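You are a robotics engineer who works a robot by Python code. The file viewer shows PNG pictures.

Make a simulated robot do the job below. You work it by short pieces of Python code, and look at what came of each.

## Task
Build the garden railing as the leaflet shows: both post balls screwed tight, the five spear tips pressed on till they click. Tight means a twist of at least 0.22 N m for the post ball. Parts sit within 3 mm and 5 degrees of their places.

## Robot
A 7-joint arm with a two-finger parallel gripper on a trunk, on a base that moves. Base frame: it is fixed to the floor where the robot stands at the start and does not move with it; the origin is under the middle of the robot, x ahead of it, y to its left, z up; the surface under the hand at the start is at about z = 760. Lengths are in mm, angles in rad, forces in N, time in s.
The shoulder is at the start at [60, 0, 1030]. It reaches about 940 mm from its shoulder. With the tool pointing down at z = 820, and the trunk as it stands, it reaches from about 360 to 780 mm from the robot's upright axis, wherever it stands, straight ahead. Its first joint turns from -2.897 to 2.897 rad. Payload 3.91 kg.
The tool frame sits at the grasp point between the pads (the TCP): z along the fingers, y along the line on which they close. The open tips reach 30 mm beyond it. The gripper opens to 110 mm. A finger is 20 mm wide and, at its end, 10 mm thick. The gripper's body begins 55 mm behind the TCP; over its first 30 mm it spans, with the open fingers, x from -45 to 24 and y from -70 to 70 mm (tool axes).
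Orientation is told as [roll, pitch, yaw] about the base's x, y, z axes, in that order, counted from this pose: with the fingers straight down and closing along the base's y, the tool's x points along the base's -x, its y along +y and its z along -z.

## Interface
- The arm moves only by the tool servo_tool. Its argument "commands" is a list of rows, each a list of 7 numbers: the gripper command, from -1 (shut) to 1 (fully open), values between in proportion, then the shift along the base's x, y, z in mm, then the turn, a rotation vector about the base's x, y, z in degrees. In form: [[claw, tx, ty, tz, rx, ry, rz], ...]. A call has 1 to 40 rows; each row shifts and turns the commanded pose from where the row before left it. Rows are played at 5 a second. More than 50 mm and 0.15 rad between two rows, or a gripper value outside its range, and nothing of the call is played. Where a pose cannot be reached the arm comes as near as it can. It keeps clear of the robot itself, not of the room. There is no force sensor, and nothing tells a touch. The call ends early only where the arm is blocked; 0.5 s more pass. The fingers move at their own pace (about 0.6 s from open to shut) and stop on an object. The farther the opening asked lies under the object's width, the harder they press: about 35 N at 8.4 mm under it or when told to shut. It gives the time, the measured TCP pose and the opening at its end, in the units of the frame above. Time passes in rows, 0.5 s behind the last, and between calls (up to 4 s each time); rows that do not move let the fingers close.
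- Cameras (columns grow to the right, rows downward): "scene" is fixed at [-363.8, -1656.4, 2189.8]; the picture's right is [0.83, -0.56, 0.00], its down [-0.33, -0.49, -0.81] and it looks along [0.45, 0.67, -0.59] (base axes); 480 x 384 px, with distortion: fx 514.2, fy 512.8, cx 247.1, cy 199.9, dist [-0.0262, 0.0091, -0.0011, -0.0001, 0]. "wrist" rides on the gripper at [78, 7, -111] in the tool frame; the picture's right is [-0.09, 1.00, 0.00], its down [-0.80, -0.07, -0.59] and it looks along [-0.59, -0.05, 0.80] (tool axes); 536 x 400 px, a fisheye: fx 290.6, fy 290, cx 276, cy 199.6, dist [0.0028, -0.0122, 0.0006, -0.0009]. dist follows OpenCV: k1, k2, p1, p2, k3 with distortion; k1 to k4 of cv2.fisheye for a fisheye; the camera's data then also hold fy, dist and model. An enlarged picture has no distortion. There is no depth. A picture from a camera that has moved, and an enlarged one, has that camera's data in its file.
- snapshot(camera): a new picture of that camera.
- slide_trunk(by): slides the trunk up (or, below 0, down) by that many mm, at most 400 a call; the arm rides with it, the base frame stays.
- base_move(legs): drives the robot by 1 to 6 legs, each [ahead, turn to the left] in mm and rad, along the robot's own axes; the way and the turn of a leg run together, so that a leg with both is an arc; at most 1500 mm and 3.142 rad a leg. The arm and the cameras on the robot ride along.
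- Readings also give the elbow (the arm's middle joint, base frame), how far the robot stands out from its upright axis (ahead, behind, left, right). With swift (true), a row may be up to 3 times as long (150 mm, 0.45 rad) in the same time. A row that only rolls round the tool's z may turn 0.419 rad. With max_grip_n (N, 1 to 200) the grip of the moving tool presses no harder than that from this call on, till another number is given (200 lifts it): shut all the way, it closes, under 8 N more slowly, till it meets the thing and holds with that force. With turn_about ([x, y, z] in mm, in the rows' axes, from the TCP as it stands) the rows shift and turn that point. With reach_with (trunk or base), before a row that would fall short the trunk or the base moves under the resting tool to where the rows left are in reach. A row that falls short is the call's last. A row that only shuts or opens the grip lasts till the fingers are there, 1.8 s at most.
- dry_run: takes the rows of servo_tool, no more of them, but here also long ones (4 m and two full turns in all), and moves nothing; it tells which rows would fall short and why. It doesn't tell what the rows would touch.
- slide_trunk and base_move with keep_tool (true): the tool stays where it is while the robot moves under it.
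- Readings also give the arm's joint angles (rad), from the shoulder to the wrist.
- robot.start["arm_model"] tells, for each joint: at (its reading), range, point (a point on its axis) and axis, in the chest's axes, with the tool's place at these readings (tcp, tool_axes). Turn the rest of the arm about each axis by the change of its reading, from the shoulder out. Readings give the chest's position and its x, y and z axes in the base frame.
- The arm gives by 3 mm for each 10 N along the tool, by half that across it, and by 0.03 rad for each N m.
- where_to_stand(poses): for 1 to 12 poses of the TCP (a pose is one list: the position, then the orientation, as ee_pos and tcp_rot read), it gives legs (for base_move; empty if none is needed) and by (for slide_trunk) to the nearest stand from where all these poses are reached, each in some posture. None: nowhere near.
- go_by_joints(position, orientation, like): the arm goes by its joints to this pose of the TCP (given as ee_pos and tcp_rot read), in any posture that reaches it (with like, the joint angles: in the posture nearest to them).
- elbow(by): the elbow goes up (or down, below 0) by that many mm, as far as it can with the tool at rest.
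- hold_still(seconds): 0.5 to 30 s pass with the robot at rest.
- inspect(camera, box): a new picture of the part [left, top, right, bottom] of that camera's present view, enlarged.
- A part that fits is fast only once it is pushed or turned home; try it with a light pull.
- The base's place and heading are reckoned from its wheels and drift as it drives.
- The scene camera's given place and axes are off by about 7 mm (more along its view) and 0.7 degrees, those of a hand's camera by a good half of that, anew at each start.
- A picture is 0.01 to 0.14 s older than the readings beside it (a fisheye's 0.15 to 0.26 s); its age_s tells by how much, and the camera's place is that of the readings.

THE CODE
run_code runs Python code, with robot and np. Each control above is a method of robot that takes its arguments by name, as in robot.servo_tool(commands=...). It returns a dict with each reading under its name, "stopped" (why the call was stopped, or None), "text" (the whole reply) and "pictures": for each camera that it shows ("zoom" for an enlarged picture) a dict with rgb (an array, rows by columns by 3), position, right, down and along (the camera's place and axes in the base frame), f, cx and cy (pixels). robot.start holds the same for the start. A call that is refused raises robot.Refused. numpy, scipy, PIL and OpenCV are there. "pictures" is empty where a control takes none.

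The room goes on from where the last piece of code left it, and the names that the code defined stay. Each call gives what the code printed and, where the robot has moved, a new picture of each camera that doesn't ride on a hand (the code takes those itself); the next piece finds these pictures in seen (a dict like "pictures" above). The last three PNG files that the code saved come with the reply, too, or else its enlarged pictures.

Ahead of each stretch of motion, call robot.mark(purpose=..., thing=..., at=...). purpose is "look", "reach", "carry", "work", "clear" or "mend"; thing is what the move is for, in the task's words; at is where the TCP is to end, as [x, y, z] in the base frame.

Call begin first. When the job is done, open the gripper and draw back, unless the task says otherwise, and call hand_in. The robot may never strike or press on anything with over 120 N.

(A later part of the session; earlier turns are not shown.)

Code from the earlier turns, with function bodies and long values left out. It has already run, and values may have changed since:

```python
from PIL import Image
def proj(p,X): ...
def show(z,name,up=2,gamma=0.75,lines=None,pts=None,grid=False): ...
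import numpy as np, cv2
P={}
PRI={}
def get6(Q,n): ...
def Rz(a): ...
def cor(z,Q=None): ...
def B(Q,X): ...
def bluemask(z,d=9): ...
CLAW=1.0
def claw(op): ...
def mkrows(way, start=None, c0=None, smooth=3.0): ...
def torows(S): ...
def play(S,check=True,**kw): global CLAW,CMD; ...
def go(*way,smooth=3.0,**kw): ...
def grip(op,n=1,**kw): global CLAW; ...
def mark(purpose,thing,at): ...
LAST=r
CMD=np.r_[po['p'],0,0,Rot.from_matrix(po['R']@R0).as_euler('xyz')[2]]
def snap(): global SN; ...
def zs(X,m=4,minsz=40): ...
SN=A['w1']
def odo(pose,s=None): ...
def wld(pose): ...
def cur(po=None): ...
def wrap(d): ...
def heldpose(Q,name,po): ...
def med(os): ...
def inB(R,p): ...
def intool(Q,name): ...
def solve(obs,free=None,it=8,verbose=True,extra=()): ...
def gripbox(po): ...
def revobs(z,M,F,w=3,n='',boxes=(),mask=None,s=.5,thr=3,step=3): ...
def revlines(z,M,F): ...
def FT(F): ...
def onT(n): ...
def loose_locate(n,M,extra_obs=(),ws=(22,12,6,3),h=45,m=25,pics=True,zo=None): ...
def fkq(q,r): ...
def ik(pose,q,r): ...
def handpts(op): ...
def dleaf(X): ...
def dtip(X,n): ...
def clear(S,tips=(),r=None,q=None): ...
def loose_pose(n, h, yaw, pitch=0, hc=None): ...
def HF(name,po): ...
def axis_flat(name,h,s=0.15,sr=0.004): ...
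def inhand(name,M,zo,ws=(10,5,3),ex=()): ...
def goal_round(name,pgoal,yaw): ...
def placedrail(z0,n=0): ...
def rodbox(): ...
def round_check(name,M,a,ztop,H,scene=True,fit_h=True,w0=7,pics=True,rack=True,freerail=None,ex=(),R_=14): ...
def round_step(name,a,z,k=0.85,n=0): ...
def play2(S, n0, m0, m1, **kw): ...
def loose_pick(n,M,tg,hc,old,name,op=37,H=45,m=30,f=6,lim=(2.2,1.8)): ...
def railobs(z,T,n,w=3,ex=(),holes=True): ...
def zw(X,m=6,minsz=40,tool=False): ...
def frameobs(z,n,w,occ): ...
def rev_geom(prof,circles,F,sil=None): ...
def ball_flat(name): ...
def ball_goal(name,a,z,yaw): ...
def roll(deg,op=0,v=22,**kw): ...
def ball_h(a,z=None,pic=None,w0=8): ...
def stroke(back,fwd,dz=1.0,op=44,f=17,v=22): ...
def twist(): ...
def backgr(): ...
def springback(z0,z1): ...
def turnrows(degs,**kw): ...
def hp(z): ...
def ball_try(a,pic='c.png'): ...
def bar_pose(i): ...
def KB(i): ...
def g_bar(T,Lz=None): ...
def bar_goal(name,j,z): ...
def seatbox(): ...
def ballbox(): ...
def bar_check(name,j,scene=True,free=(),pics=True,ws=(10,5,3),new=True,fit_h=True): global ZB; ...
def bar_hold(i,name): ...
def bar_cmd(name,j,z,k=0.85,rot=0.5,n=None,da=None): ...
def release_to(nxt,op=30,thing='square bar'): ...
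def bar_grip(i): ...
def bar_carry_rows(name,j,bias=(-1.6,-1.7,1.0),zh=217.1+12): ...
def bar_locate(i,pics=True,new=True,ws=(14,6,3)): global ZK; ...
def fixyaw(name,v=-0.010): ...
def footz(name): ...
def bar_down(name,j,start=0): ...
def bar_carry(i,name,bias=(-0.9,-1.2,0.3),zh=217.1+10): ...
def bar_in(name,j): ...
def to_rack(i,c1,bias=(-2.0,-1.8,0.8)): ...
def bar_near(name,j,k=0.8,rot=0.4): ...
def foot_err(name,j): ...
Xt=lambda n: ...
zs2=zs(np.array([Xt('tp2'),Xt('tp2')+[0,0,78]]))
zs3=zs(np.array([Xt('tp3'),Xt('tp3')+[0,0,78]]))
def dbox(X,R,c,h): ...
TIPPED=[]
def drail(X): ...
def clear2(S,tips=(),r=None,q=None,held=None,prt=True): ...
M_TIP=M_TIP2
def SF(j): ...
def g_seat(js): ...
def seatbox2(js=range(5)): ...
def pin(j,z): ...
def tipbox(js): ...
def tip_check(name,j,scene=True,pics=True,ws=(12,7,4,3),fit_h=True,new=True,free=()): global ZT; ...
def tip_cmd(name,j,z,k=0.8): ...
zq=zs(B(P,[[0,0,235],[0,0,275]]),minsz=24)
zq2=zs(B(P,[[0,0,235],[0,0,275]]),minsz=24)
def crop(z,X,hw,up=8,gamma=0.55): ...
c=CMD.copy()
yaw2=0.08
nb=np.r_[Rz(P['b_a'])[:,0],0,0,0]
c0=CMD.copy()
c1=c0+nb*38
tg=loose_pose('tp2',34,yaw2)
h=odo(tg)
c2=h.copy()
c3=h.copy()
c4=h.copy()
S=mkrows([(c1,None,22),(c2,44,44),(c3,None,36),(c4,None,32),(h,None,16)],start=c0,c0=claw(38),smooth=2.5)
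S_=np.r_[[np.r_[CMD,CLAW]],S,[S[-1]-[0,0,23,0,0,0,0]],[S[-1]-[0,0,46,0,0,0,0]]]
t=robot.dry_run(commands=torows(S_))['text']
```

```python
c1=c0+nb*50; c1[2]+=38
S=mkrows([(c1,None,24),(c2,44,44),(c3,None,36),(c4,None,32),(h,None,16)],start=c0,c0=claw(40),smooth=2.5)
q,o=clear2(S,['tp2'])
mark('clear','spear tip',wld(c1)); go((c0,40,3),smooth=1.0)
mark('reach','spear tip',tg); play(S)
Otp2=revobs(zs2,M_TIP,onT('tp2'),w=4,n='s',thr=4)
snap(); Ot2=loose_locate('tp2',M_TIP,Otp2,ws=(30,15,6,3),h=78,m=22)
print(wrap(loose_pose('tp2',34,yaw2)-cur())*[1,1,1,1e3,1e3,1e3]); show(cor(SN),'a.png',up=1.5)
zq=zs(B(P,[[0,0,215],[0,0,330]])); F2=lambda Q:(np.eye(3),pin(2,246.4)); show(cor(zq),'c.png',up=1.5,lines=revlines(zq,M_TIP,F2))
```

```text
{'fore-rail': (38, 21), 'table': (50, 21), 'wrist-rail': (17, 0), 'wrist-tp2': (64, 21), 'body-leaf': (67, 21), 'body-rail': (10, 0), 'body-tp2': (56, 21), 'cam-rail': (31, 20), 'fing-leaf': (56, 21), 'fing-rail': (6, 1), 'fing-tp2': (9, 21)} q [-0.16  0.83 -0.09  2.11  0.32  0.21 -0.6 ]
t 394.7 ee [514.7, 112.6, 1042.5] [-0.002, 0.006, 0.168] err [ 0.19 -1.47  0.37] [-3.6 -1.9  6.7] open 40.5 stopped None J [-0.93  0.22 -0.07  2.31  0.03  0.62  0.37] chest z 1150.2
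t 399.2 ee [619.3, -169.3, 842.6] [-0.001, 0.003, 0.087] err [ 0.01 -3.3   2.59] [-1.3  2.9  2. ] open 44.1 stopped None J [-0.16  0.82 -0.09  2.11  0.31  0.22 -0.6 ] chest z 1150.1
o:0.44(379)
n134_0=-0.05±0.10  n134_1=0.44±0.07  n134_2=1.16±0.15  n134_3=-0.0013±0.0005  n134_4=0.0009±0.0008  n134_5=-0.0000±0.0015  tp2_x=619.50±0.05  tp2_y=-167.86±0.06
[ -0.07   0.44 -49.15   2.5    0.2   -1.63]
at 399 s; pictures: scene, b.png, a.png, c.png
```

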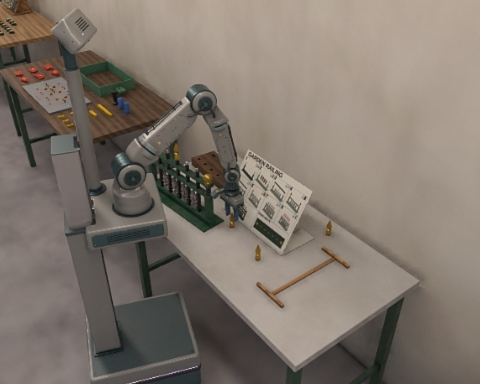

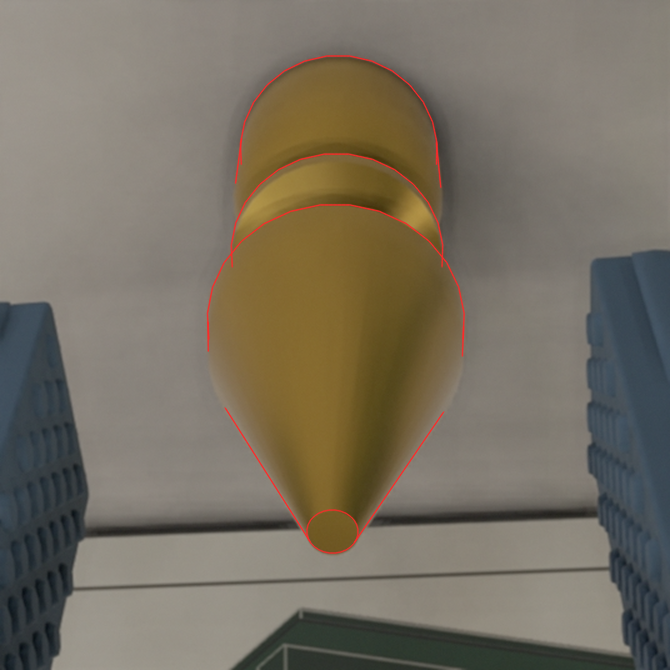

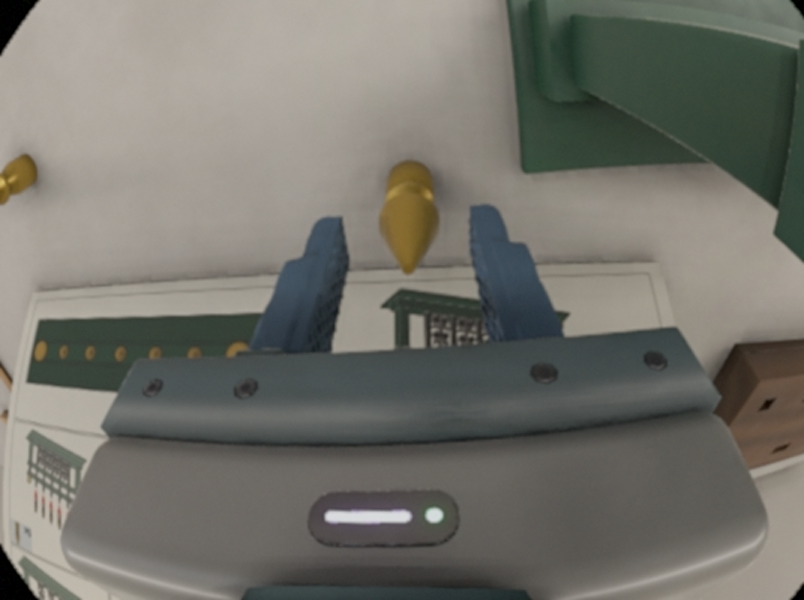

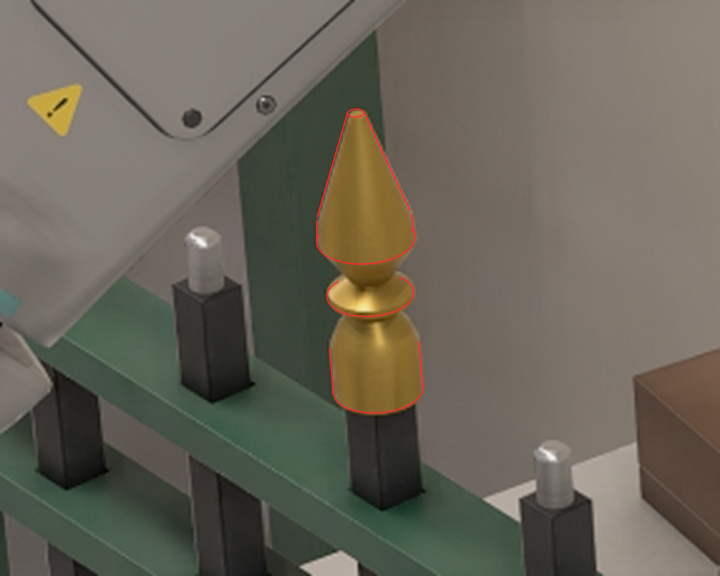

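```python
def tip_pick(n,yaw,old,name,h=35.0):
    tg=loose_pose(n,h,yaw)
    r=loose_pick(n,M_TIP,tg,30,old,name,op=32,H=62,m=22,f=6,lim=(2.0,1.6))
    if not 20.5<r['opening']<24.5 if 'opening' in r else False: raise RuntimeError('opening')
    r=grip(0,max_grip_n=200)
    snap(); zo=zw(FT(HF(name,SN['pose']))(P,[[0,0,0],[0,0,62]]),m=26)
    for i in range(6): PRI[f'{name}_{i}']=(0,[1,1,.5,.02,.02,1e-4][i])
    Oo=inhand(name,M_TIP,zo); med(Oo); print(get6(P,name+'_')*[1,1,1,1e3,1e3,1e3], intool(P,name)[1])
    show(cor(zo),'b.png',up=1.25,lines=revlines(zo,M_TIP,HF(name,SN['pose'])))
print([k for k in LAST.keys()])
tip_pick('tp2',yaw2,Otp2,'tip2',h=35.5)
```

```text
['stopped', 'text', 'time_s', 'ee_pos', 'tcp_rot', 'opening', 'joint angles', 'elbow', "joints allow a turn about the tool's z of", 'trunk travel left (down, up)', 'robot x, y, heading', 'stands out', 'chest position', 'chest axes', 'pictures']
t 401.0 ee [620.9, -167.7, 793.9] [-0.001, 0.005, 0.086] err [ 1.66 -2.03  1.55] [-1.4  4.9  1. ] open 32.4 stopped None J [-0.13  0.95 -0.06  2.06  0.31  0.14 -0.6 ] chest z 1150.1
o:0.29(358)
n135_0=1.85±0.07  n135_1=1.45±0.06  n135_2=-0.11±0.11  n135_3=0.0001±0.0005  n135_4=0.0008±0.0007  n135_5=0.0000±0.0015  tp2_x=619.47±0.05  tp2_y=-167.90±0.06
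part in tool [ 1.98 -0.36  2.4 ]
t 402.2 ee [621.2, -167.5, 793.7] [-0.001, 0.005, 0.086] err [ 1.96 -1.83  1.35] [-1.4  4.9  1. ] open 22.2 stopped None J [-0.13  0.95 -0.06  2.06  0.31  0.14 -0.6 ] chest z 1150.1
t 402.7 ee [621.2, -167.5, 793.6] [-0.001, 0.005, 0.086] err [ 1.96 -1.83  1.25] [-1.4  4.9  1. ] open 21.5 stopped None J [-0.13  0.95 -0.06  2.06  0.31  0.14 -0.6 ] chest z 1150.1
ih:0.33(275)
[-0.4   0.41  0.85 -0.55 -0.87 -0.  ] [ 2.21  0.16 31.55]
at 403 s; pictures: scene, b.png
```

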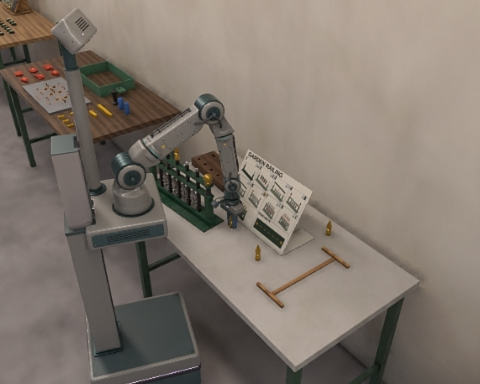

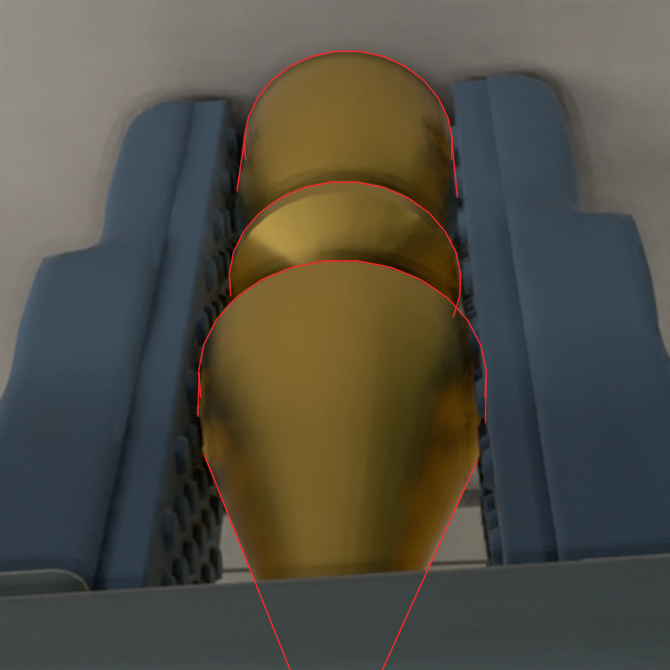

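```python
g=goal_round('tip2',pin(3,268),P['b_a']); g[:3]-=(-0.9,-0.8,1.0)
c1=CMD.copy(); c1[2]+=40
c2=CMD.copy(); c2[:3]+=[5,-5,0]; c2[2]=960
c3=CMD.copy(); c3[:3]+=[-8,20,0]; c3[2]=g[2]+16
c4=g+nb*18; c4[1]-=12; c4[2]+=14
c5=g.copy(); c5[2]+=7
S=mkrows([(c1,None,22),(c2,None,40),(c3,None,42),(c4,None,42),(c5,None,22),(g,None,7)],smooth=2.5)
print(np.round(S[:,:3])); q,o=clear2(S,[],held=32); t=robot.dry_run(commands=torows(S))['text']; print(t[:300])
ok='every row' in t and min(v[0] for k,v in o.items() if k.endswith('rail') and k not in('held-rail','fing-rail'))>15 and o['held-rail'][1]>=len(S)-3
if ok:
    mark('carry','spear tip',wld(g)); play(S)
    O,sd=tip_check('tip2',3)
```

```text
[[ 619. -166.  792.]
 [ 619. -166.  797.]
 [ 619. -166.  810.]
 [ 620. -166.  836.]
 [ 621. -167.  869.]
 [ 622. -169.  909.]
 [ 623. -168.  949.]
 [ 621. -164.  989.]
 [ 616. -156. 1029.]
 [ 610. -139. 1060.]
 [ 599. -111. 1075.]
 [ 585.  -73. 1076.]
 [ 571.  -34. 1076.]
 [ 556.    4. 1075.]
 [ 542.   31. 1072.]
 [ 532.   43. 1066.]
 [ 528.   45. 1062.]
 [ 528.   45. 1061.]]
{'fore-rail': (31, 0), 'table': (0, 0), 'wrist-leaf': (66, 0), 'wrist-rail': (32, 2), 'body-leaf': (44, 0), 'body-rail': (27, 1), 'cam-rail': (31, 0), 'fing-leaf': (37, 0), 'fing-rail': (8, 17), 'held-leaf': (37, 0), 'held-rail': (5, 17)} q [-0.79  0.15 -0.13  2.34  0.03  0.66  0.18]
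every row is in reach
t 406.5 ee [528.7, 45.5, 1060.9] [-0.008, 0.011, 0.166] err [0.75 0.47 0.07] [-6.5  4.4  4.7] open 21.5 stopped None J [-0.8   0.15 -0.13  2.34  0.02  0.67  0.18] chest z 1150.6
oRh:0.26(55) oRe:0.23(130) fB:0.39(282) fBh:0.16(20) fRh:0.12(58) fRe:0.14(100) fLh:0.30(31) fS:1.32(24) oS:1.82(31) ih:0.31(138) sc:0.17(13)
base n,a,z [  0.69   0.76 266.93] tilt [5.49 7.55] in tool [ 1.58  0.01 33.09] true-cmd [-1.01  0.35  1.47 -6.7   0.11  6.39]
at 407 s; pictures: scene, a.png, c.png
```

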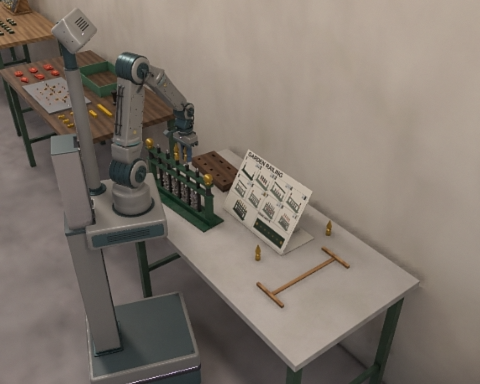

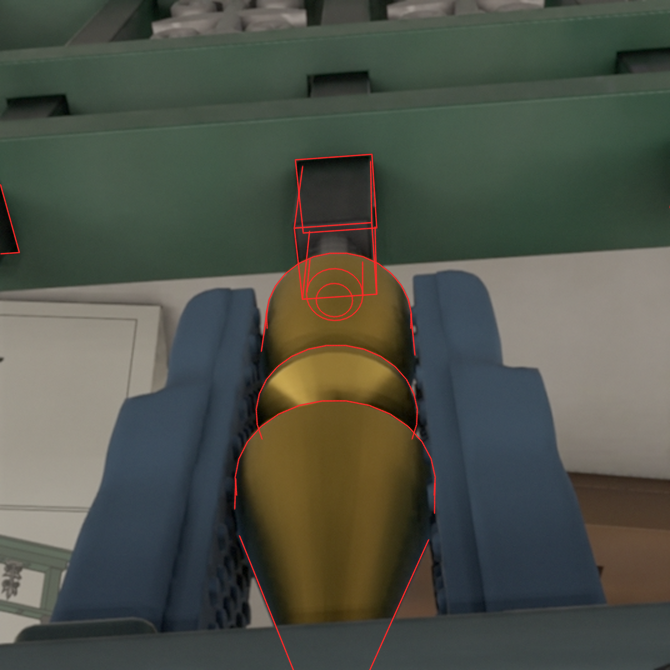

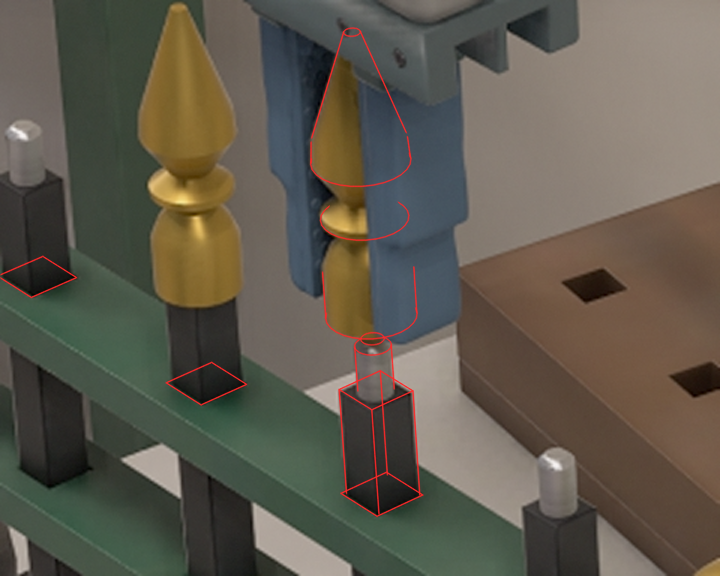

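```python
for j in (0,1,3): P[f's{j}_n']=0.1; P[f's{j}_a']=0.45
def tip_press(name,j,k=0.8):
    c=tip_cmd(name,j,252,k=k); c1=c.copy(); c1[2]+=10.5
    r=go((c1,None,4),(c,None,4),smooth=0.8)
    O,sd=tip_check(name,j,fit_h=False)
    z=heldpose(P,name,SN['pose'])[1][2]-P['tz']
    if z>257.5: print('NOT ON THE PIN'); return False
    mark('work','spear tip',pin(j,246.4+34))
    c=tip_cmd(name,j,246.4,k=0.3); c[2]=CMD[2]-(252-246.4)-10.0
    r=go((c,None,4),smooth=0.6)
    O,sd=tip_check(name,j,fit_h=True)
    return True
def tip_pull(name,j,up=14.5):
    zq=zs(B(P,[[0,(2-j)*70,235],[0,(2-j)*70,275]]),minsz=24)
    c=CMD.copy(); c[2]+=up
    r=go((c,None,6),smooth=0.8)
    O,sd=tip_check(name,j,fit_h=True)
    zq2=zs(B(P,[[0,(2-j)*70,235],[0,(2-j)*70,275]]),minsz=24)
    Image.fromarray(np.concatenate([crop(zq,pin(j,243),60,5),crop(zq2,pin(j,243),60,5)],1)).save('b.png')
    return zq,zq2
print(tip_press('tip2',3))
```

```text
t 407.8 ee [527.4, 43.9, 1048.5] [-0.008, 0.009, 0.166] err [ 0.13 -0.17  2.6 ] [-6.2  2.4  4.7] open 21.5 stopped None J [-0.79  0.18 -0.13  2.36  0.03  0.62  0.17] chest z 1150.6
oRh:0.12(39) oRe:0.64(168) fB:0.45(277) fBh:0.13(18) fRh:0.16(57) fRe:0.27(94) fLh:0.28(34) fS:0.90(34) oS:0.36(11) ih:0.29(140) sc:0.30(15)
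base n,a,z [ -0.05  -0.47 253.69] tilt [2.94 6.63] in tool [ 1.58  0.01 33.09] true-cmd [-1.23 -0.4   3.16 -5.79 -2.45  6.05]
t 409.0 ee [527.1, 41.4, 1040.8] [-0.006, 0.004, 0.166] err [-0.16 -2.81 10.5 ] [-3.4 -2.2  4.7] open 21.5 stopped None J [-0.78  0.2  -0.13  2.36  0.04  0.59  0.16] chest z 1151.1
oRh:0.09(38) oRe:0.62(191) fB:0.46(275) fBh:0.07(17) fRh:0.13(54) fRe:0.21(83) fLh:0.25(36) fS:1.11(26) oS:2.44(8) ih:0.37(138) sc:0.55(13)
base n,a,z [ -0.11  -0.68 246.04] tilt [-1.    4.69] in tool [ 1.78  0.02 32.65] true-cmd [-1.13 -0.81 10.67 -3.89 -5.09  5.12]
True
at 409 s; pictures: scene, a.png, c.png
```

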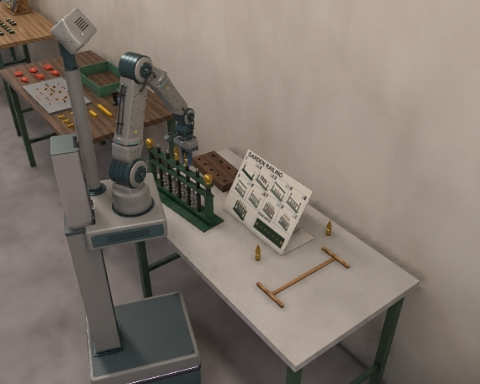

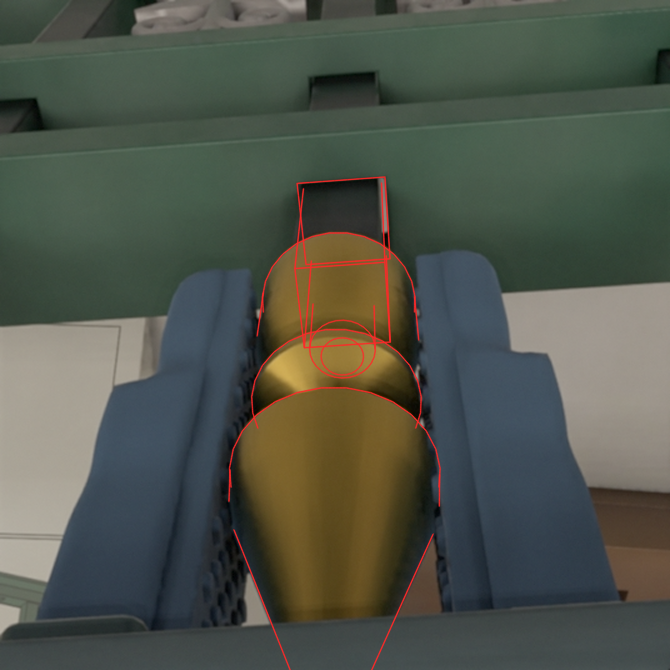

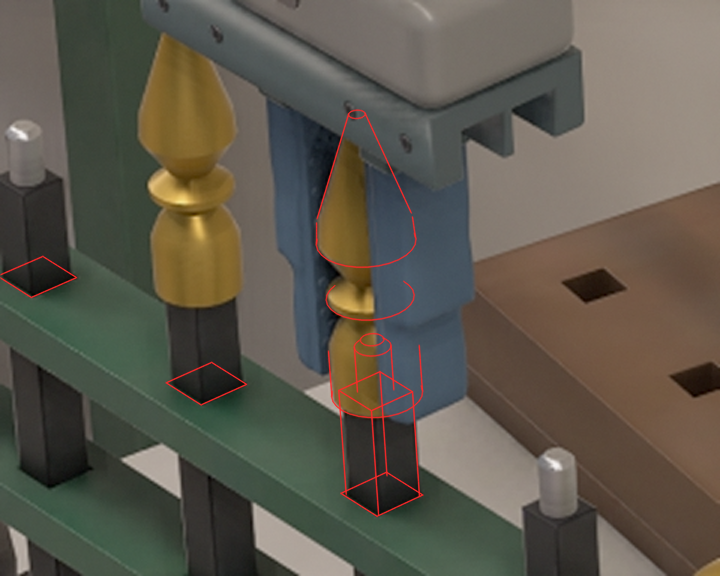

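```python
zq,zq2=tip_pull('tip2',3,14.3)
```

```text
t 410.2 ee [530.0, 43.0, 1044.2] [-0.009, 0.01, 0.166] err [ 2.74 -1.21 -0.4 ] [-7.4  3.2  4.7] open 21.5 stopped None J [-0.79  0.18 -0.13  2.36  0.03  0.61  0.17] chest z 1149.9
oRh:0.14(37) oRe:0.75(180) fB:0.41(275) fBh:0.09(18) fRh:0.11(54) fRe:0.24(82) fLh:0.27(35) fS:1.22(32) oS:2.98(10) ih:0.44(140) sc:0.66(14)
base n,a,z [ -0.3   -0.9  249.39] tilt [1.87 6.34] in tool [ 1.92  0.11 32.22] true-cmd [-1.01 -1.02 -0.7  -6.57 -0.69  6.06]
at 410 s; pictures: scene, a.png, c.png, b.png
```

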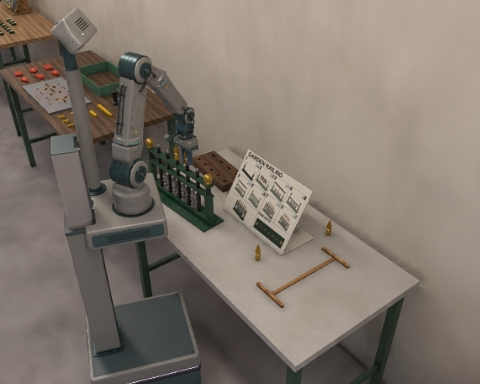

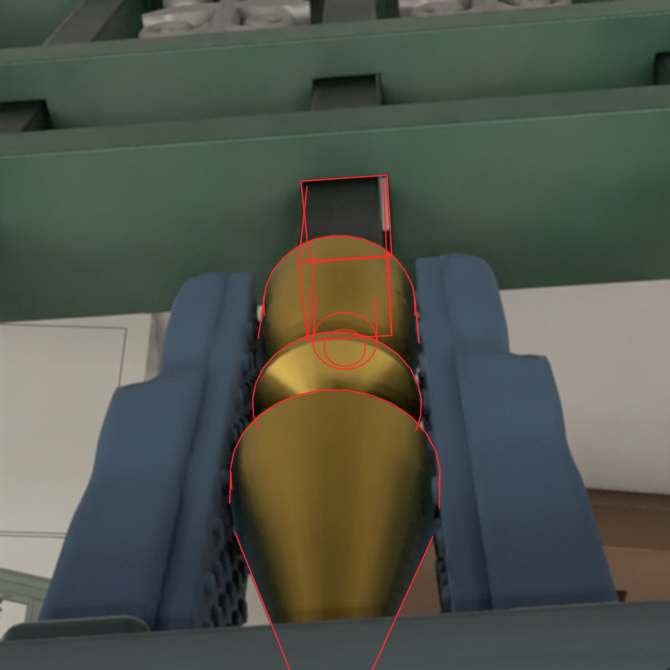

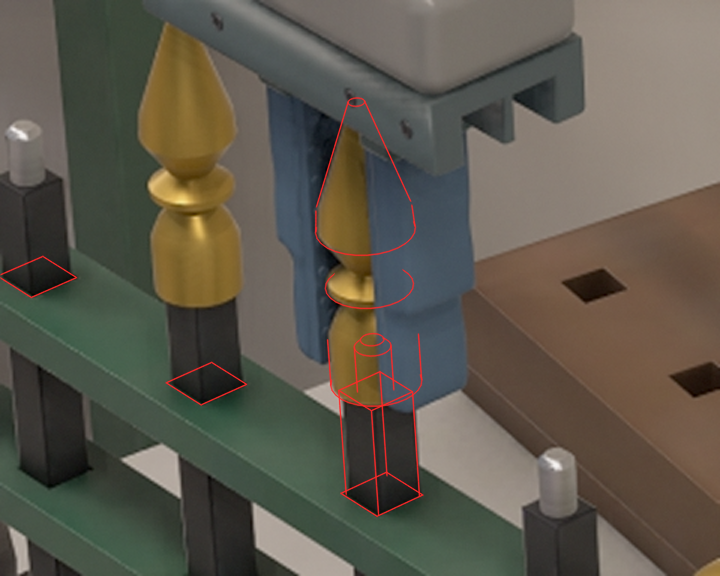

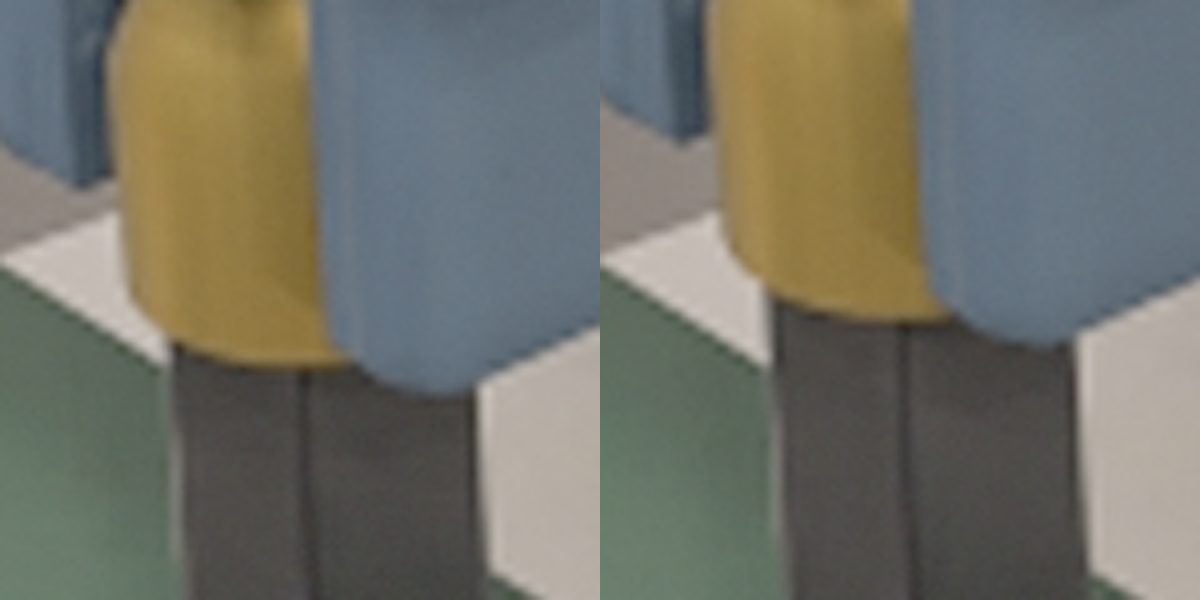

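```python
c=CMD.copy(); c[2]-=7.0
r=go((c,None,5),smooth=0.6)
TIPPED.append(3)
yaw3=0.0
c0=CMD.copy(); c0[2]+=3.5
c1=c0+nb*50; c1[2]+=40
tg=loose_pose('tp3',34,yaw3); h=odo(tg); h[2]+=46; h[:3]-=(-0.5,-1.5,1.5)
c2=c1.copy(); c2[:3]=[598,-140,1085]; c2[5]=h[5]
c3=h.copy(); c3[:3]+=[0,50,0]; c3[2]=960
c4=h.copy(); c4[2]+=50
S=mkrows([(c1,None,24),(c2,44,46),(c3,None,46),(c4,None,36),(h,None,16)],start=c0,c0=claw(40),smooth=2.5)
print(np.round(S[:,:3])); q,o=clear2(S,['tp3'])
S_=np.r_[[np.r_[CMD,CLAW]],S,[S[-1]-[0,0,23,0,0,0,0]],[S[-1]-[0,0,46,0,0,0,0]]]
t=robot.dry_run(commands=torows(S_))['text']; print(t[:300])
```

```text
t 410.8 ee [528.0, 42.5, 1040.7] [-0.009, 0.008, 0.166] err [ 0.74 -1.71  3.1 ] [-7.   1.3  4.7] open 21.5 stopped None J [-0.79  0.2  -0.13  2.36  0.03  0.6   0.17] chest z 1150.0
[[ 527.   44. 1041.]
 [ 531.   45. 1044.]
 [ 541.   46. 1052.]
 [ 558.   48. 1066.]
 [ 572.   37. 1076.]
 [ 581.    9. 1082.]
 [ 586.  -34. 1083.]
 [ 591.  -78. 1084.]
 [ 595. -121. 1081.]
 [ 596. -162. 1069.]
 [ 596. -201. 1049.]
 [ 594. -240. 1027.]
 [ 592. -278. 1004.]
 [ 591. -316.  982.]
 [ 590. -348.  957.]
 [ 590. -374.  931.]
 [ 589. -391.  904.]
 [ 589. -401.  882.]
 [ 589. -404.  865.]
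 [ 589. -404.  851.]
 [ 589. -404.  842.]
 [ 589. -404.  839.]]
{'table': (49, 21), 'wrist-rail': (16, 0), 'wrist-tp3': (63, 21), 'body-rail': (9, 0), 'body-tp3': (55, 21), 'fing-rail': (7, 0), 'fing-tp3': (9, 20)} q [ 0.28  0.93 -0.17  1.82  0.34  0.42 -1.01]
every row is in reach
at 411 s; pictures: scene
```

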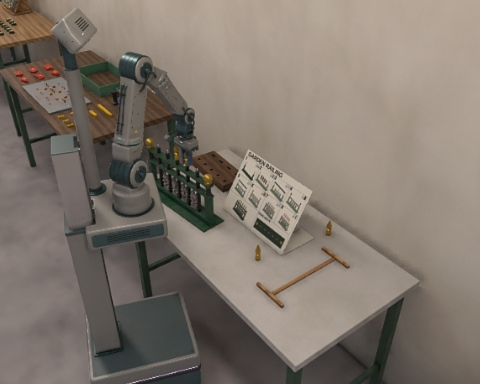

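```python
mark('clear','spear tip',wld(c1)); go((c0,40,3),smooth=1.0)
mark('reach','spear tip',tg); play(S)
Otp3=revobs(zs3,M_TIP,onT('tp3'),w=4,n='s',thr=4)
snap(); Ot3=loose_locate('tp3',M_TIP,Otp3,ws=(30,15,6,3),h=78,m=22)
d=wrap(loose_pose('tp3',34,yaw3)-cur()); print(d*[1,1,1,1e3,1e3,1e3]); show(cor(SN),'a.png',up=1.5)
zq=zs(B(P,[[0,-35,215],[0,-35,330]])); show(cor(zq),'c.png',up=1.5,lines=np.concatenate([revlines(zq,M_TIP,lambda Q:(np.eye(3),pin(j,246.4))) for j in TIPPED]))
zs4=zs(np.array([Xt('tp4'),Xt('tp4')+[0,0,78]]))
```

```text
t 412.1 ee [528.1, 42.7, 1041.2] [-0.009, 0.008, 0.166] err [ 0.84 -1.51  0.1 ] [-7.   1.3  4.7] open 40.0 stopped None J [-0.79  0.19 -0.13  2.36  0.03  0.6   0.17] chest z 1149.8
t 416.9 ee [589.4, -405.3, 839.2] [-0.005, 0.002, 0.009] err [-0.08 -1.66  0.19] [-5.  2.  4.] open 43.7 stopped None J [ 0.27  0.93 -0.19  1.82  0.35  0.43 -1.02] chest z 1150.1
o:0.28(378)
n141_0=0.85±0.09  n141_1=0.68±0.06  n141_2=-1.77±0.13  n141_3=-0.0006±0.0004  n141_4=0.0000±0.0008  n141_5=-0.0000±0.0015  tp3_x=588.76±0.04  tp3_y=-406.07±0.05
[ -1.21  -0.63 -44.69   6.41  -1.01  -2.23]
at 417 s; pictures: scene, b.png, a.png, c.png
```

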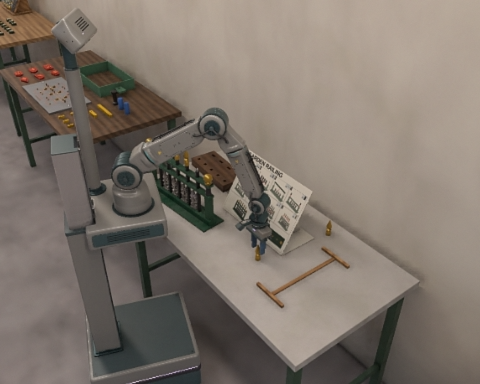

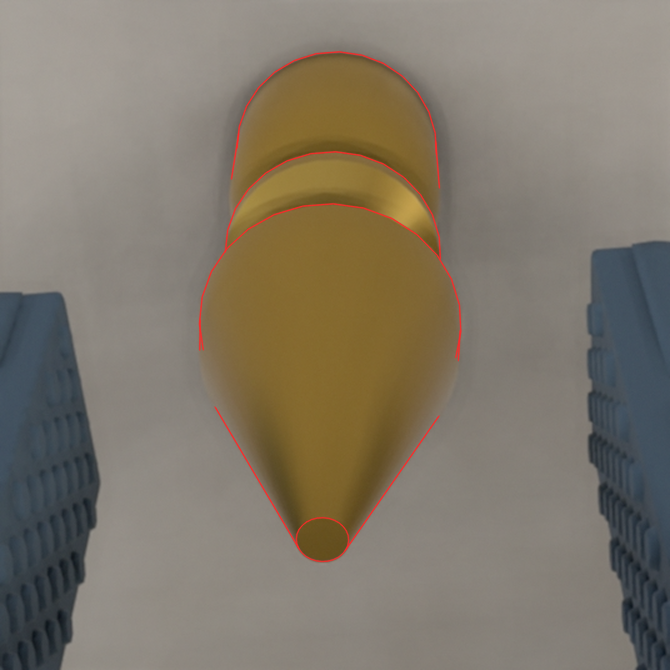

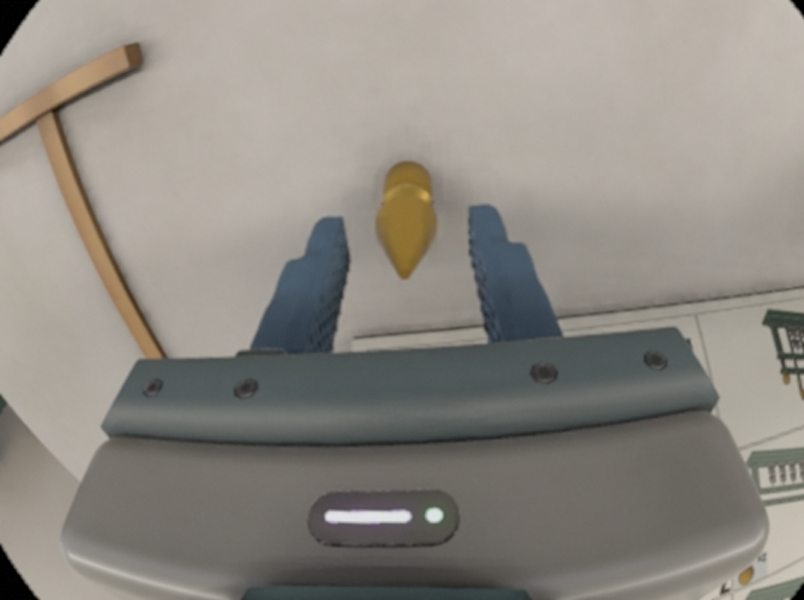

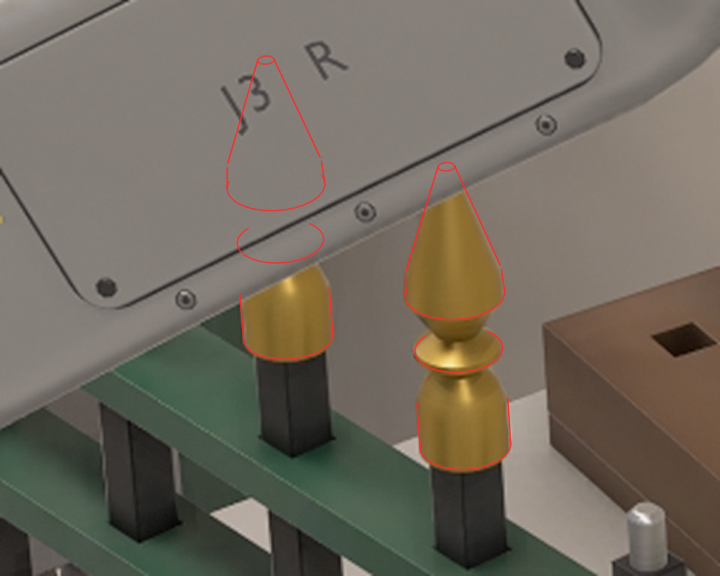

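```python
tip_pick('tp3',yaw3,Otp3,'tip3',h=35.0)
P['s4_n']=-0.1; P['s4_a']=0.0
g=goal_round('tip3',pin(4,268),P['b_a']); g[:3]-=(-0.9,-0.3,1.0)
c1=CMD.copy(); c1[2]+=45
c3=g.copy(); c3[:3]=[592,-185,g[2]+12]
c4=g+nb*22; c4[1]-=25; c4[2]+=16
c5=g.copy(); c5[2]+=7
S=mkrows([(c1,None,22),(c3,None,46),(c4,None,42),(c5,None,22),(g,None,7)],smooth=2.5)
print(np.round(S[:,:3])); q,o=clear2(S,[],held=35); t=robot.dry_run(commands=torows(S))['text']; print(t[:300])
ok='every row' in t and min(v[0] for k,v in o.items() if k.endswith('rail') and k not in('held-rail','fing-rail'))>15 and o['held-rail'][1]>=len(S)-3
if ok:
    mark('carry','spear tip',wld(g)); play(S)
    O,sd=tip_check('tip3',4)
```

```text
t 418.7 ee [589.2, -404.9, 795.6] [-0.005, 0.007, 0.007] err [ 0.63 -0.79  0.28] [-5.  7.  2.] open 31.7 stopped None J [ 0.3   1.03 -0.16  1.78  0.36  0.37 -1.03] chest z 1150.1
o:0.33(363)
n142_0=1.95±0.07  n142_1=0.05±0.05  n142_2=-0.44±0.10  n142_3=-0.0012±0.0006  n142_4=0.0001±0.0007  n142_5=-0.0000±0.0015  tp3_x=588.76±0.04  tp3_y=-406.07±0.05
part in tool [ 0.17 -1.05  5.05]
t 419.7 ee [589.4, -405.0, 795.5] [-0.005, 0.007, 0.007] err [ 0.83 -0.89  0.18] [-5.  7.  2.] open 22.1 stopped None J [ 0.3   1.03 -0.16  1.78  0.36  0.37 -1.03] chest z 1150.1
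t 420.2 ee [589.4, -405.1, 795.4] [-0.005, 0.007, 0.007] err [ 0.83 -0.99  0.08] [-5.  7.  2.] open 21.3 stopped None J [ 0.3   1.03 -0.16  1.78  0.36  0.37 -1.03] chest z 1150.1
ih:0.27(282)
[ -0.44   0.61   0.82 -12.59   1.86   0.  ] [ 0.44 -0.31 34.23]
[[ 589. -404.  795.]
 [ 589. -404.  800.]
 [ 589. -404.  812.]
 [ 589. -399.  833.]
 [ 589. -383.  860.]
 [ 589. -356.  892.]
 [ 590. -326.  924.]
 [ 590. -296.  957.]
 [ 591. -265.  989.]
 [ 591. -235. 1022.]
 [ 591. -204. 1051.]
 [ 587. -170. 1070.]
 [ 579. -132. 1077.]
 [ 570.  -93. 1078.]
 [ 559.  -60. 1077.]
 [ 548.  -37. 1074.]
 [ 540.  -28. 1069.]
 [ 537.  -26. 1065.]
 [ 537.  -26. 1064.]]
{'table': (0, 0), 'wrist-rail': (63, 18), 'body-rail': (34, 18), 'fing-rail': (11, 18), 'held-rail': (5, 18)} q [-0.63  0.12 -0.19  2.37  0.05  0.66 -0.06]
every row is in reach
t 424.0 ee [537.1, -26.6, 1064.5] [0.004, 0.01, 0.164] err [ 0.12 -1.07  0.98] [-4.8  5.5  2.7] open 21.3 stopped None J [-0.62  0.12 -0.17  2.37  0.04  0.67 -0.05] chest z 1148.9
oB:1.89(8) oRh:0.17(38) oRe:0.18(146) fB:0.43(232) fBh:0.16(22) fRh:0.11(39) fRe:0.22(74) fLh:0.13(22) fS:0.58(13) oS:1.18(37) ih:0.23(134) sc:0.41(11)
base n,a,z [  0.69  -0.76 270.12] tilt [0.62 1.75] in tool [ 0.53 -0.14 34.1 ] true-cmd [-0.03 -0.9   2.99 -5.22 -0.4   3.29]
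at 424 s; pictures: scene, b.png, a.png, c.png
```

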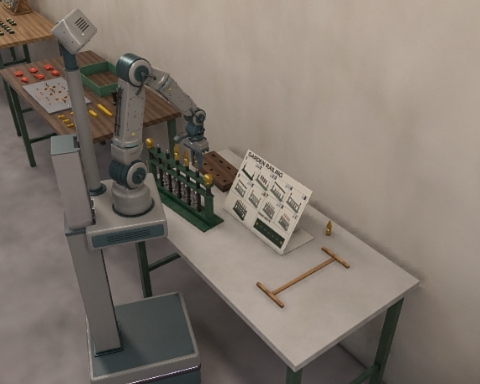

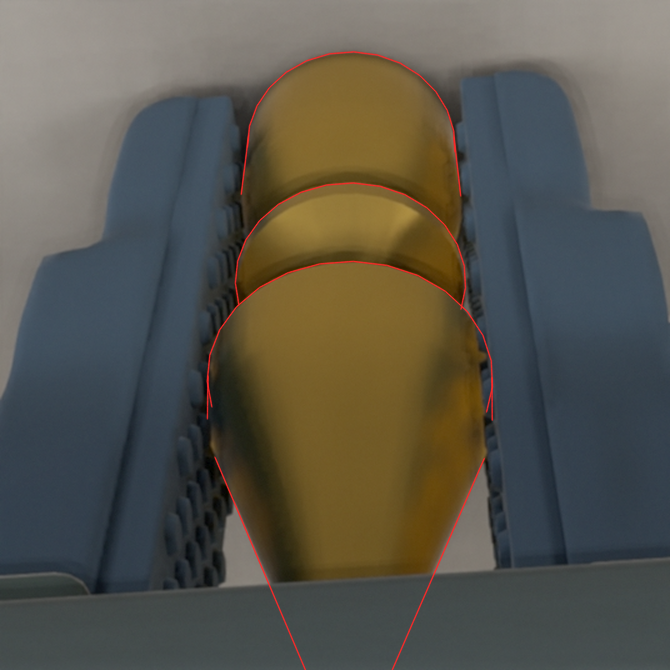

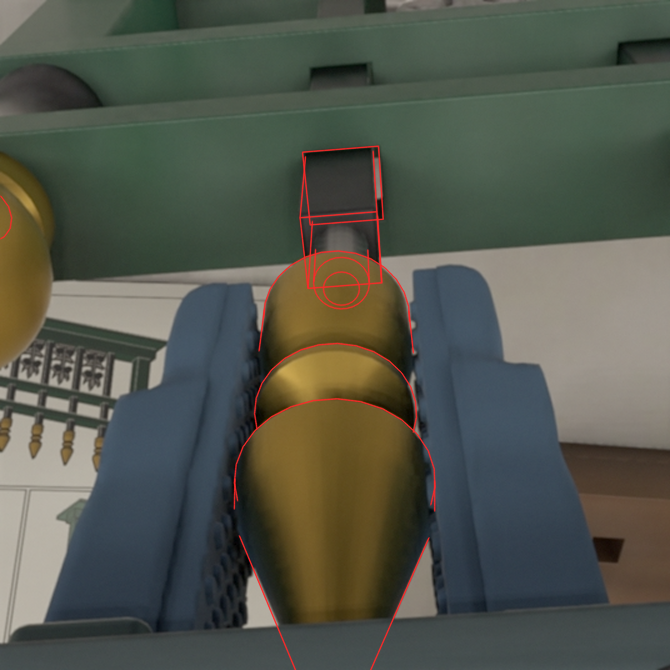

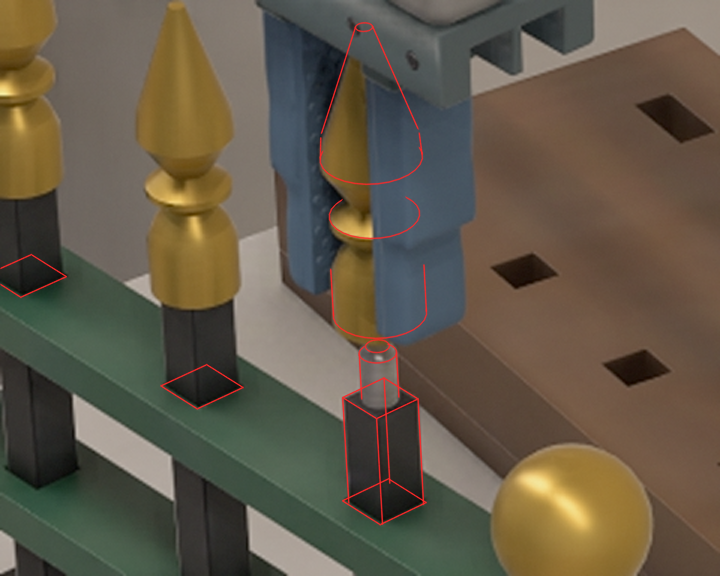

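```python
zo,zf,zz=ZT; po=SN['pose']; F=HF('tip3',po); pid=f"n{po['id']}_"
P['tip3_2']-=1.5; P['tip3_0']+=0.8
O,sd=tip_check('tip3',4,new=False,ws=(5,4,3))
ob=revobs(zz,M_TIP,F,w=5,n='sc',thr=3,boxes=gripbox(po),s=.15,mask=bluemask(zz),step=1.5)
sd=solve([o for o in O if o['n']!='sc']+ob,free=[pid,'tip3'],verbose=False); med(ob)
R,p=heldpose(P,'tip3',po); print(inB(R,p)[:3]-[P['s4_n'],-140+P['s4_a'],0],intool(P,'tip3')[1])
show(cor(zz),'b.png',up=2,lines=revlines(zz,M_TIP,F))
```

```text
oB:1.88(8) oRh:0.14(38) oRe:0.18(147) fB:0.44(232) fBh:0.16(22) fRh:0.09(39) fRe:0.22(74) fLh:0.12(22) fS:0.58(13) oS:1.18(37) ih:0.23(135) sc:0.36(11)
base n,a,z [  0.69  -0.75 270.11] tilt [0.68 1.84] in tool [ 0.53 -0.14 34.11] true-cmd [-0.03 -0.9   2.99 -5.23 -0.4   3.3 ]
sc:0.21(37)
[  0.57  -0.62 269.9 ] [ 0.65 -0.05 34.25]
at 424 s; pictures: a.png, c.png, b.png
```

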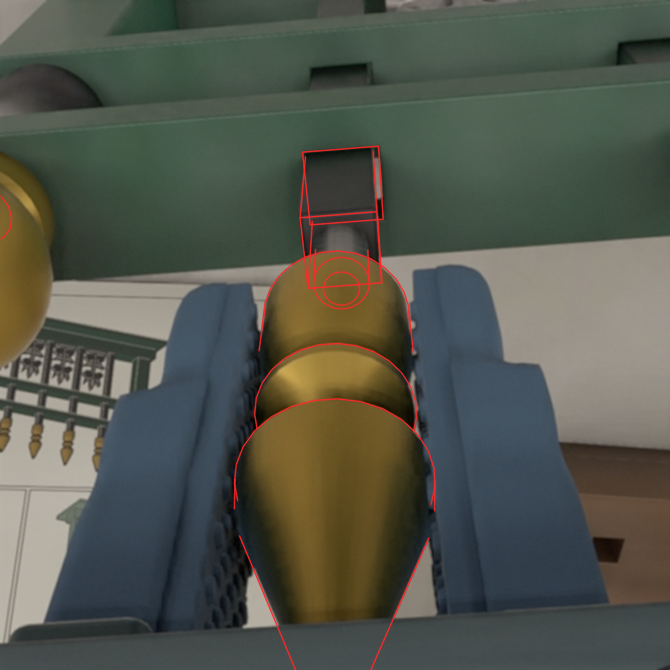

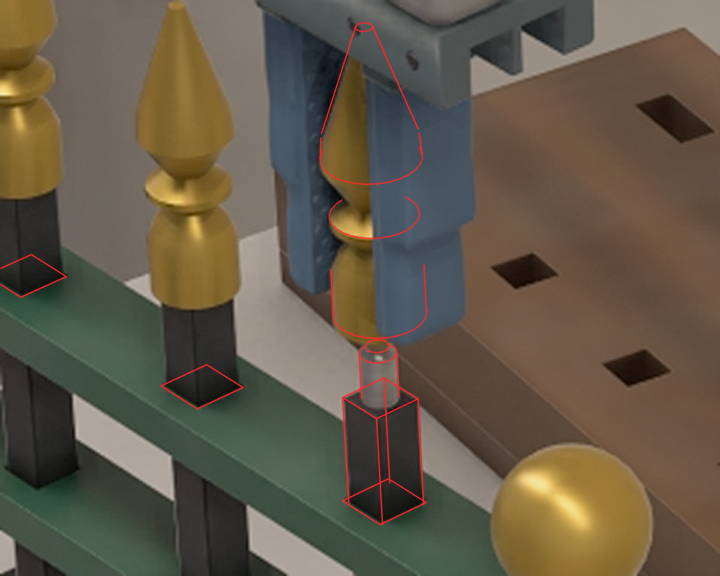

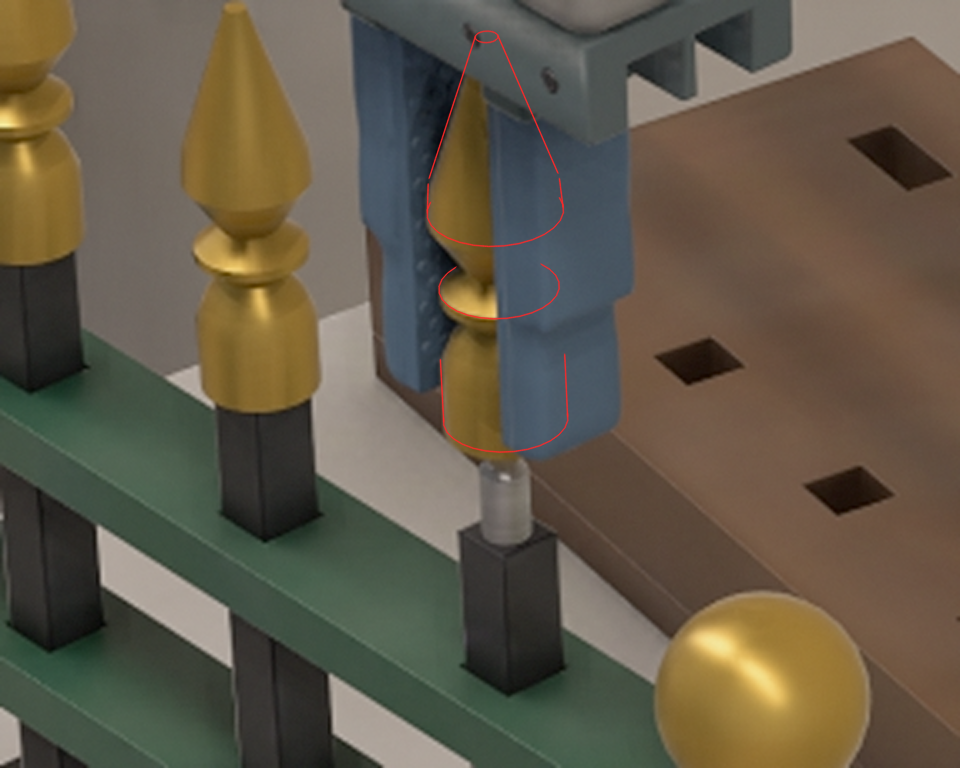

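```python
P[pid+'2']+=0  # keep fit; allow for the 1.5 mm lower base seen by the scene camera
def tip_press(name,j,k=0.8,dz=0):
    c=tip_cmd(name,j,252+dz,k=k); c1=c.copy(); c1[2]+=10.5
    r=go((c1,None,4),(c,None,4),smooth=0.8)
    O,sd=tip_check(name,j,fit_h=False)
    z=heldpose(P,name,SN['pose'])[1][2]-P['tz']
    if z>257.5: print('NOT ON THE PIN'); return False
    mark('work','spear tip',pin(j,246.4+34))
    c=tip_cmd(name,j,246.4,k=0.3); c[2]=CMD[2]-(252-246.4)-10.0
    r=go((c,None,4),smooth=0.6)
    O,sd=tip_check(name,j,fit_h=True)
    return True
print(tip_press('tip3',4,k=0.85,dz=1.5))
```

```text
t 425.3 ee [536.1, -26.5, 1049.0] [0.004, 0.01, 0.164] err [-0.31 -1.41  1.88] [-4.8  5.5  2.7] open 21.3 stopped None J [-0.61  0.15 -0.17  2.38  0.05  0.62 -0.06] chest z 1149.0
oRh:0.07(36) oRe:1.03(160) fB:0.29(229) fBh:0.17(22) fRh:0.18(36) fRe:0.26(82) fLh:0.27(24) fS:0.54(12) oS:0.78(10) ih:0.35(138) sc:0.63(14)
base n,a,z [ -0.42   0.28 252.88] tilt [ 6.26 -5.  ] in tool [ 0.65 -0.05 34.25] true-cmd [-0.54 -0.73  2.29 -0.78  0.38  4.87]
t 426.8 ee [536.3, -26.9, 1042.9] [0.004, -0.001, 0.167] err [-0.25 -1.75 11.38] [-3.  -5.4  5.6] open 21.8 stopped None J [-0.61  0.17 -0.16  2.39  0.05  0.59 -0.07] chest z 1149.4
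oRh:0.11(35) oRe:0.37(190) fB:0.45(229) fBh:0.15(21) fRh:0.08(34) fRe:0.19(97) fLh:0.20(28) fS:0.99(15) oS:1.89(12) ih:0.47(140) sc:0.81(15)
base n,a,z [ -0.22   0.43 246.08] tilt [-0.   -0.73] in tool [ 0.22 -0.18 35.02] true-cmd [-1.24 -0.36 11.87 -3.9  -7.69  6.94]
True
at 427 s; pictures: scene, a.png, c.png
```

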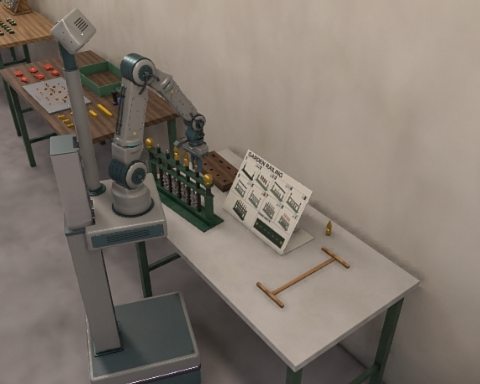

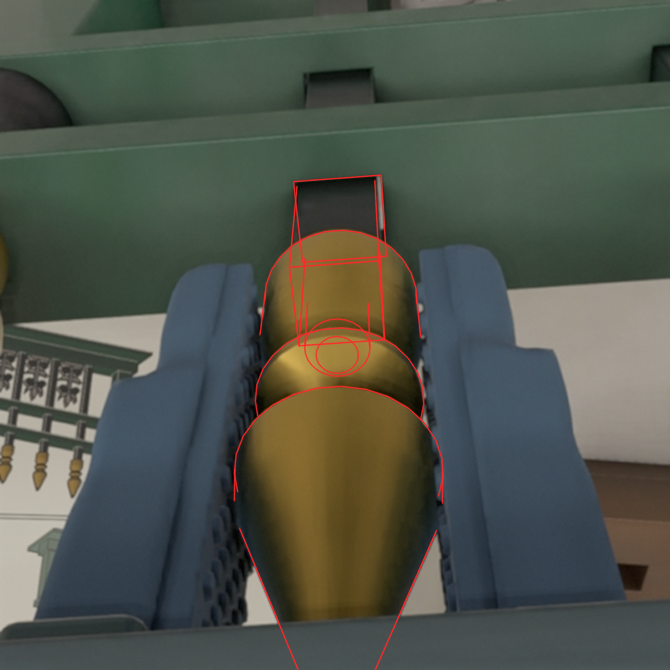

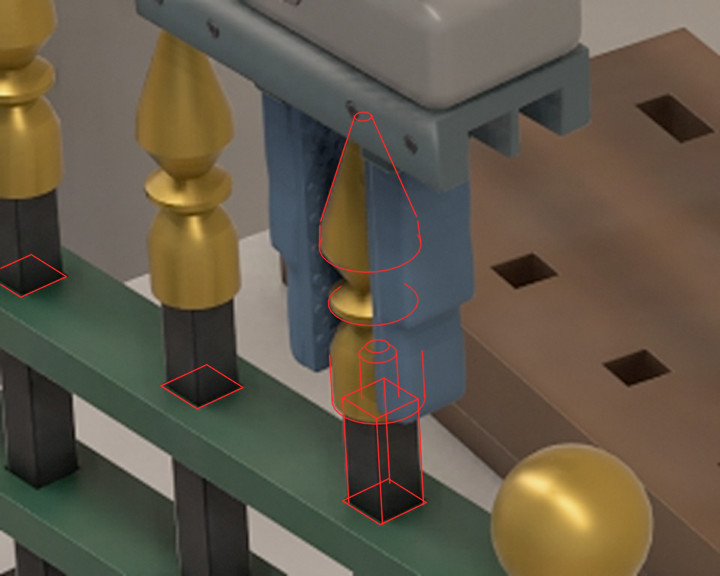

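```python
zq,zq2=tip_pull('tip3',4,16.3)
```

```text
t 427.9 ee [536.3, -26.0, 1048.5] [0.004, 0.009, 0.162] err [-0.25 -0.85  0.68] [-4.6  4.5  0.7] open 21.5 stopped None J [-0.61  0.15 -0.16  2.38  0.05  0.62 -0.06] chest z 1149.2
oB:1.45(4) oRh:0.10(36) oRe:0.13(163) fB:0.45(233) fBh:0.11(22) fRh:0.13(36) fRe:0.17(85) fLh:0.16(28) fS:0.69(13) oS:1.16(12) ih:0.71(128) sc:0.41(17)
base n,a,z [  0.36  -0.04 251.96] tilt [-27.68   5.2 ] in tool [-0.66 -0.43 33.33] true-cmd [-1.26 -0.6  -0.23 -3.36 -0.48  4.55]
at 428 s; pictures: scene, a.png, c.png, b.png
```

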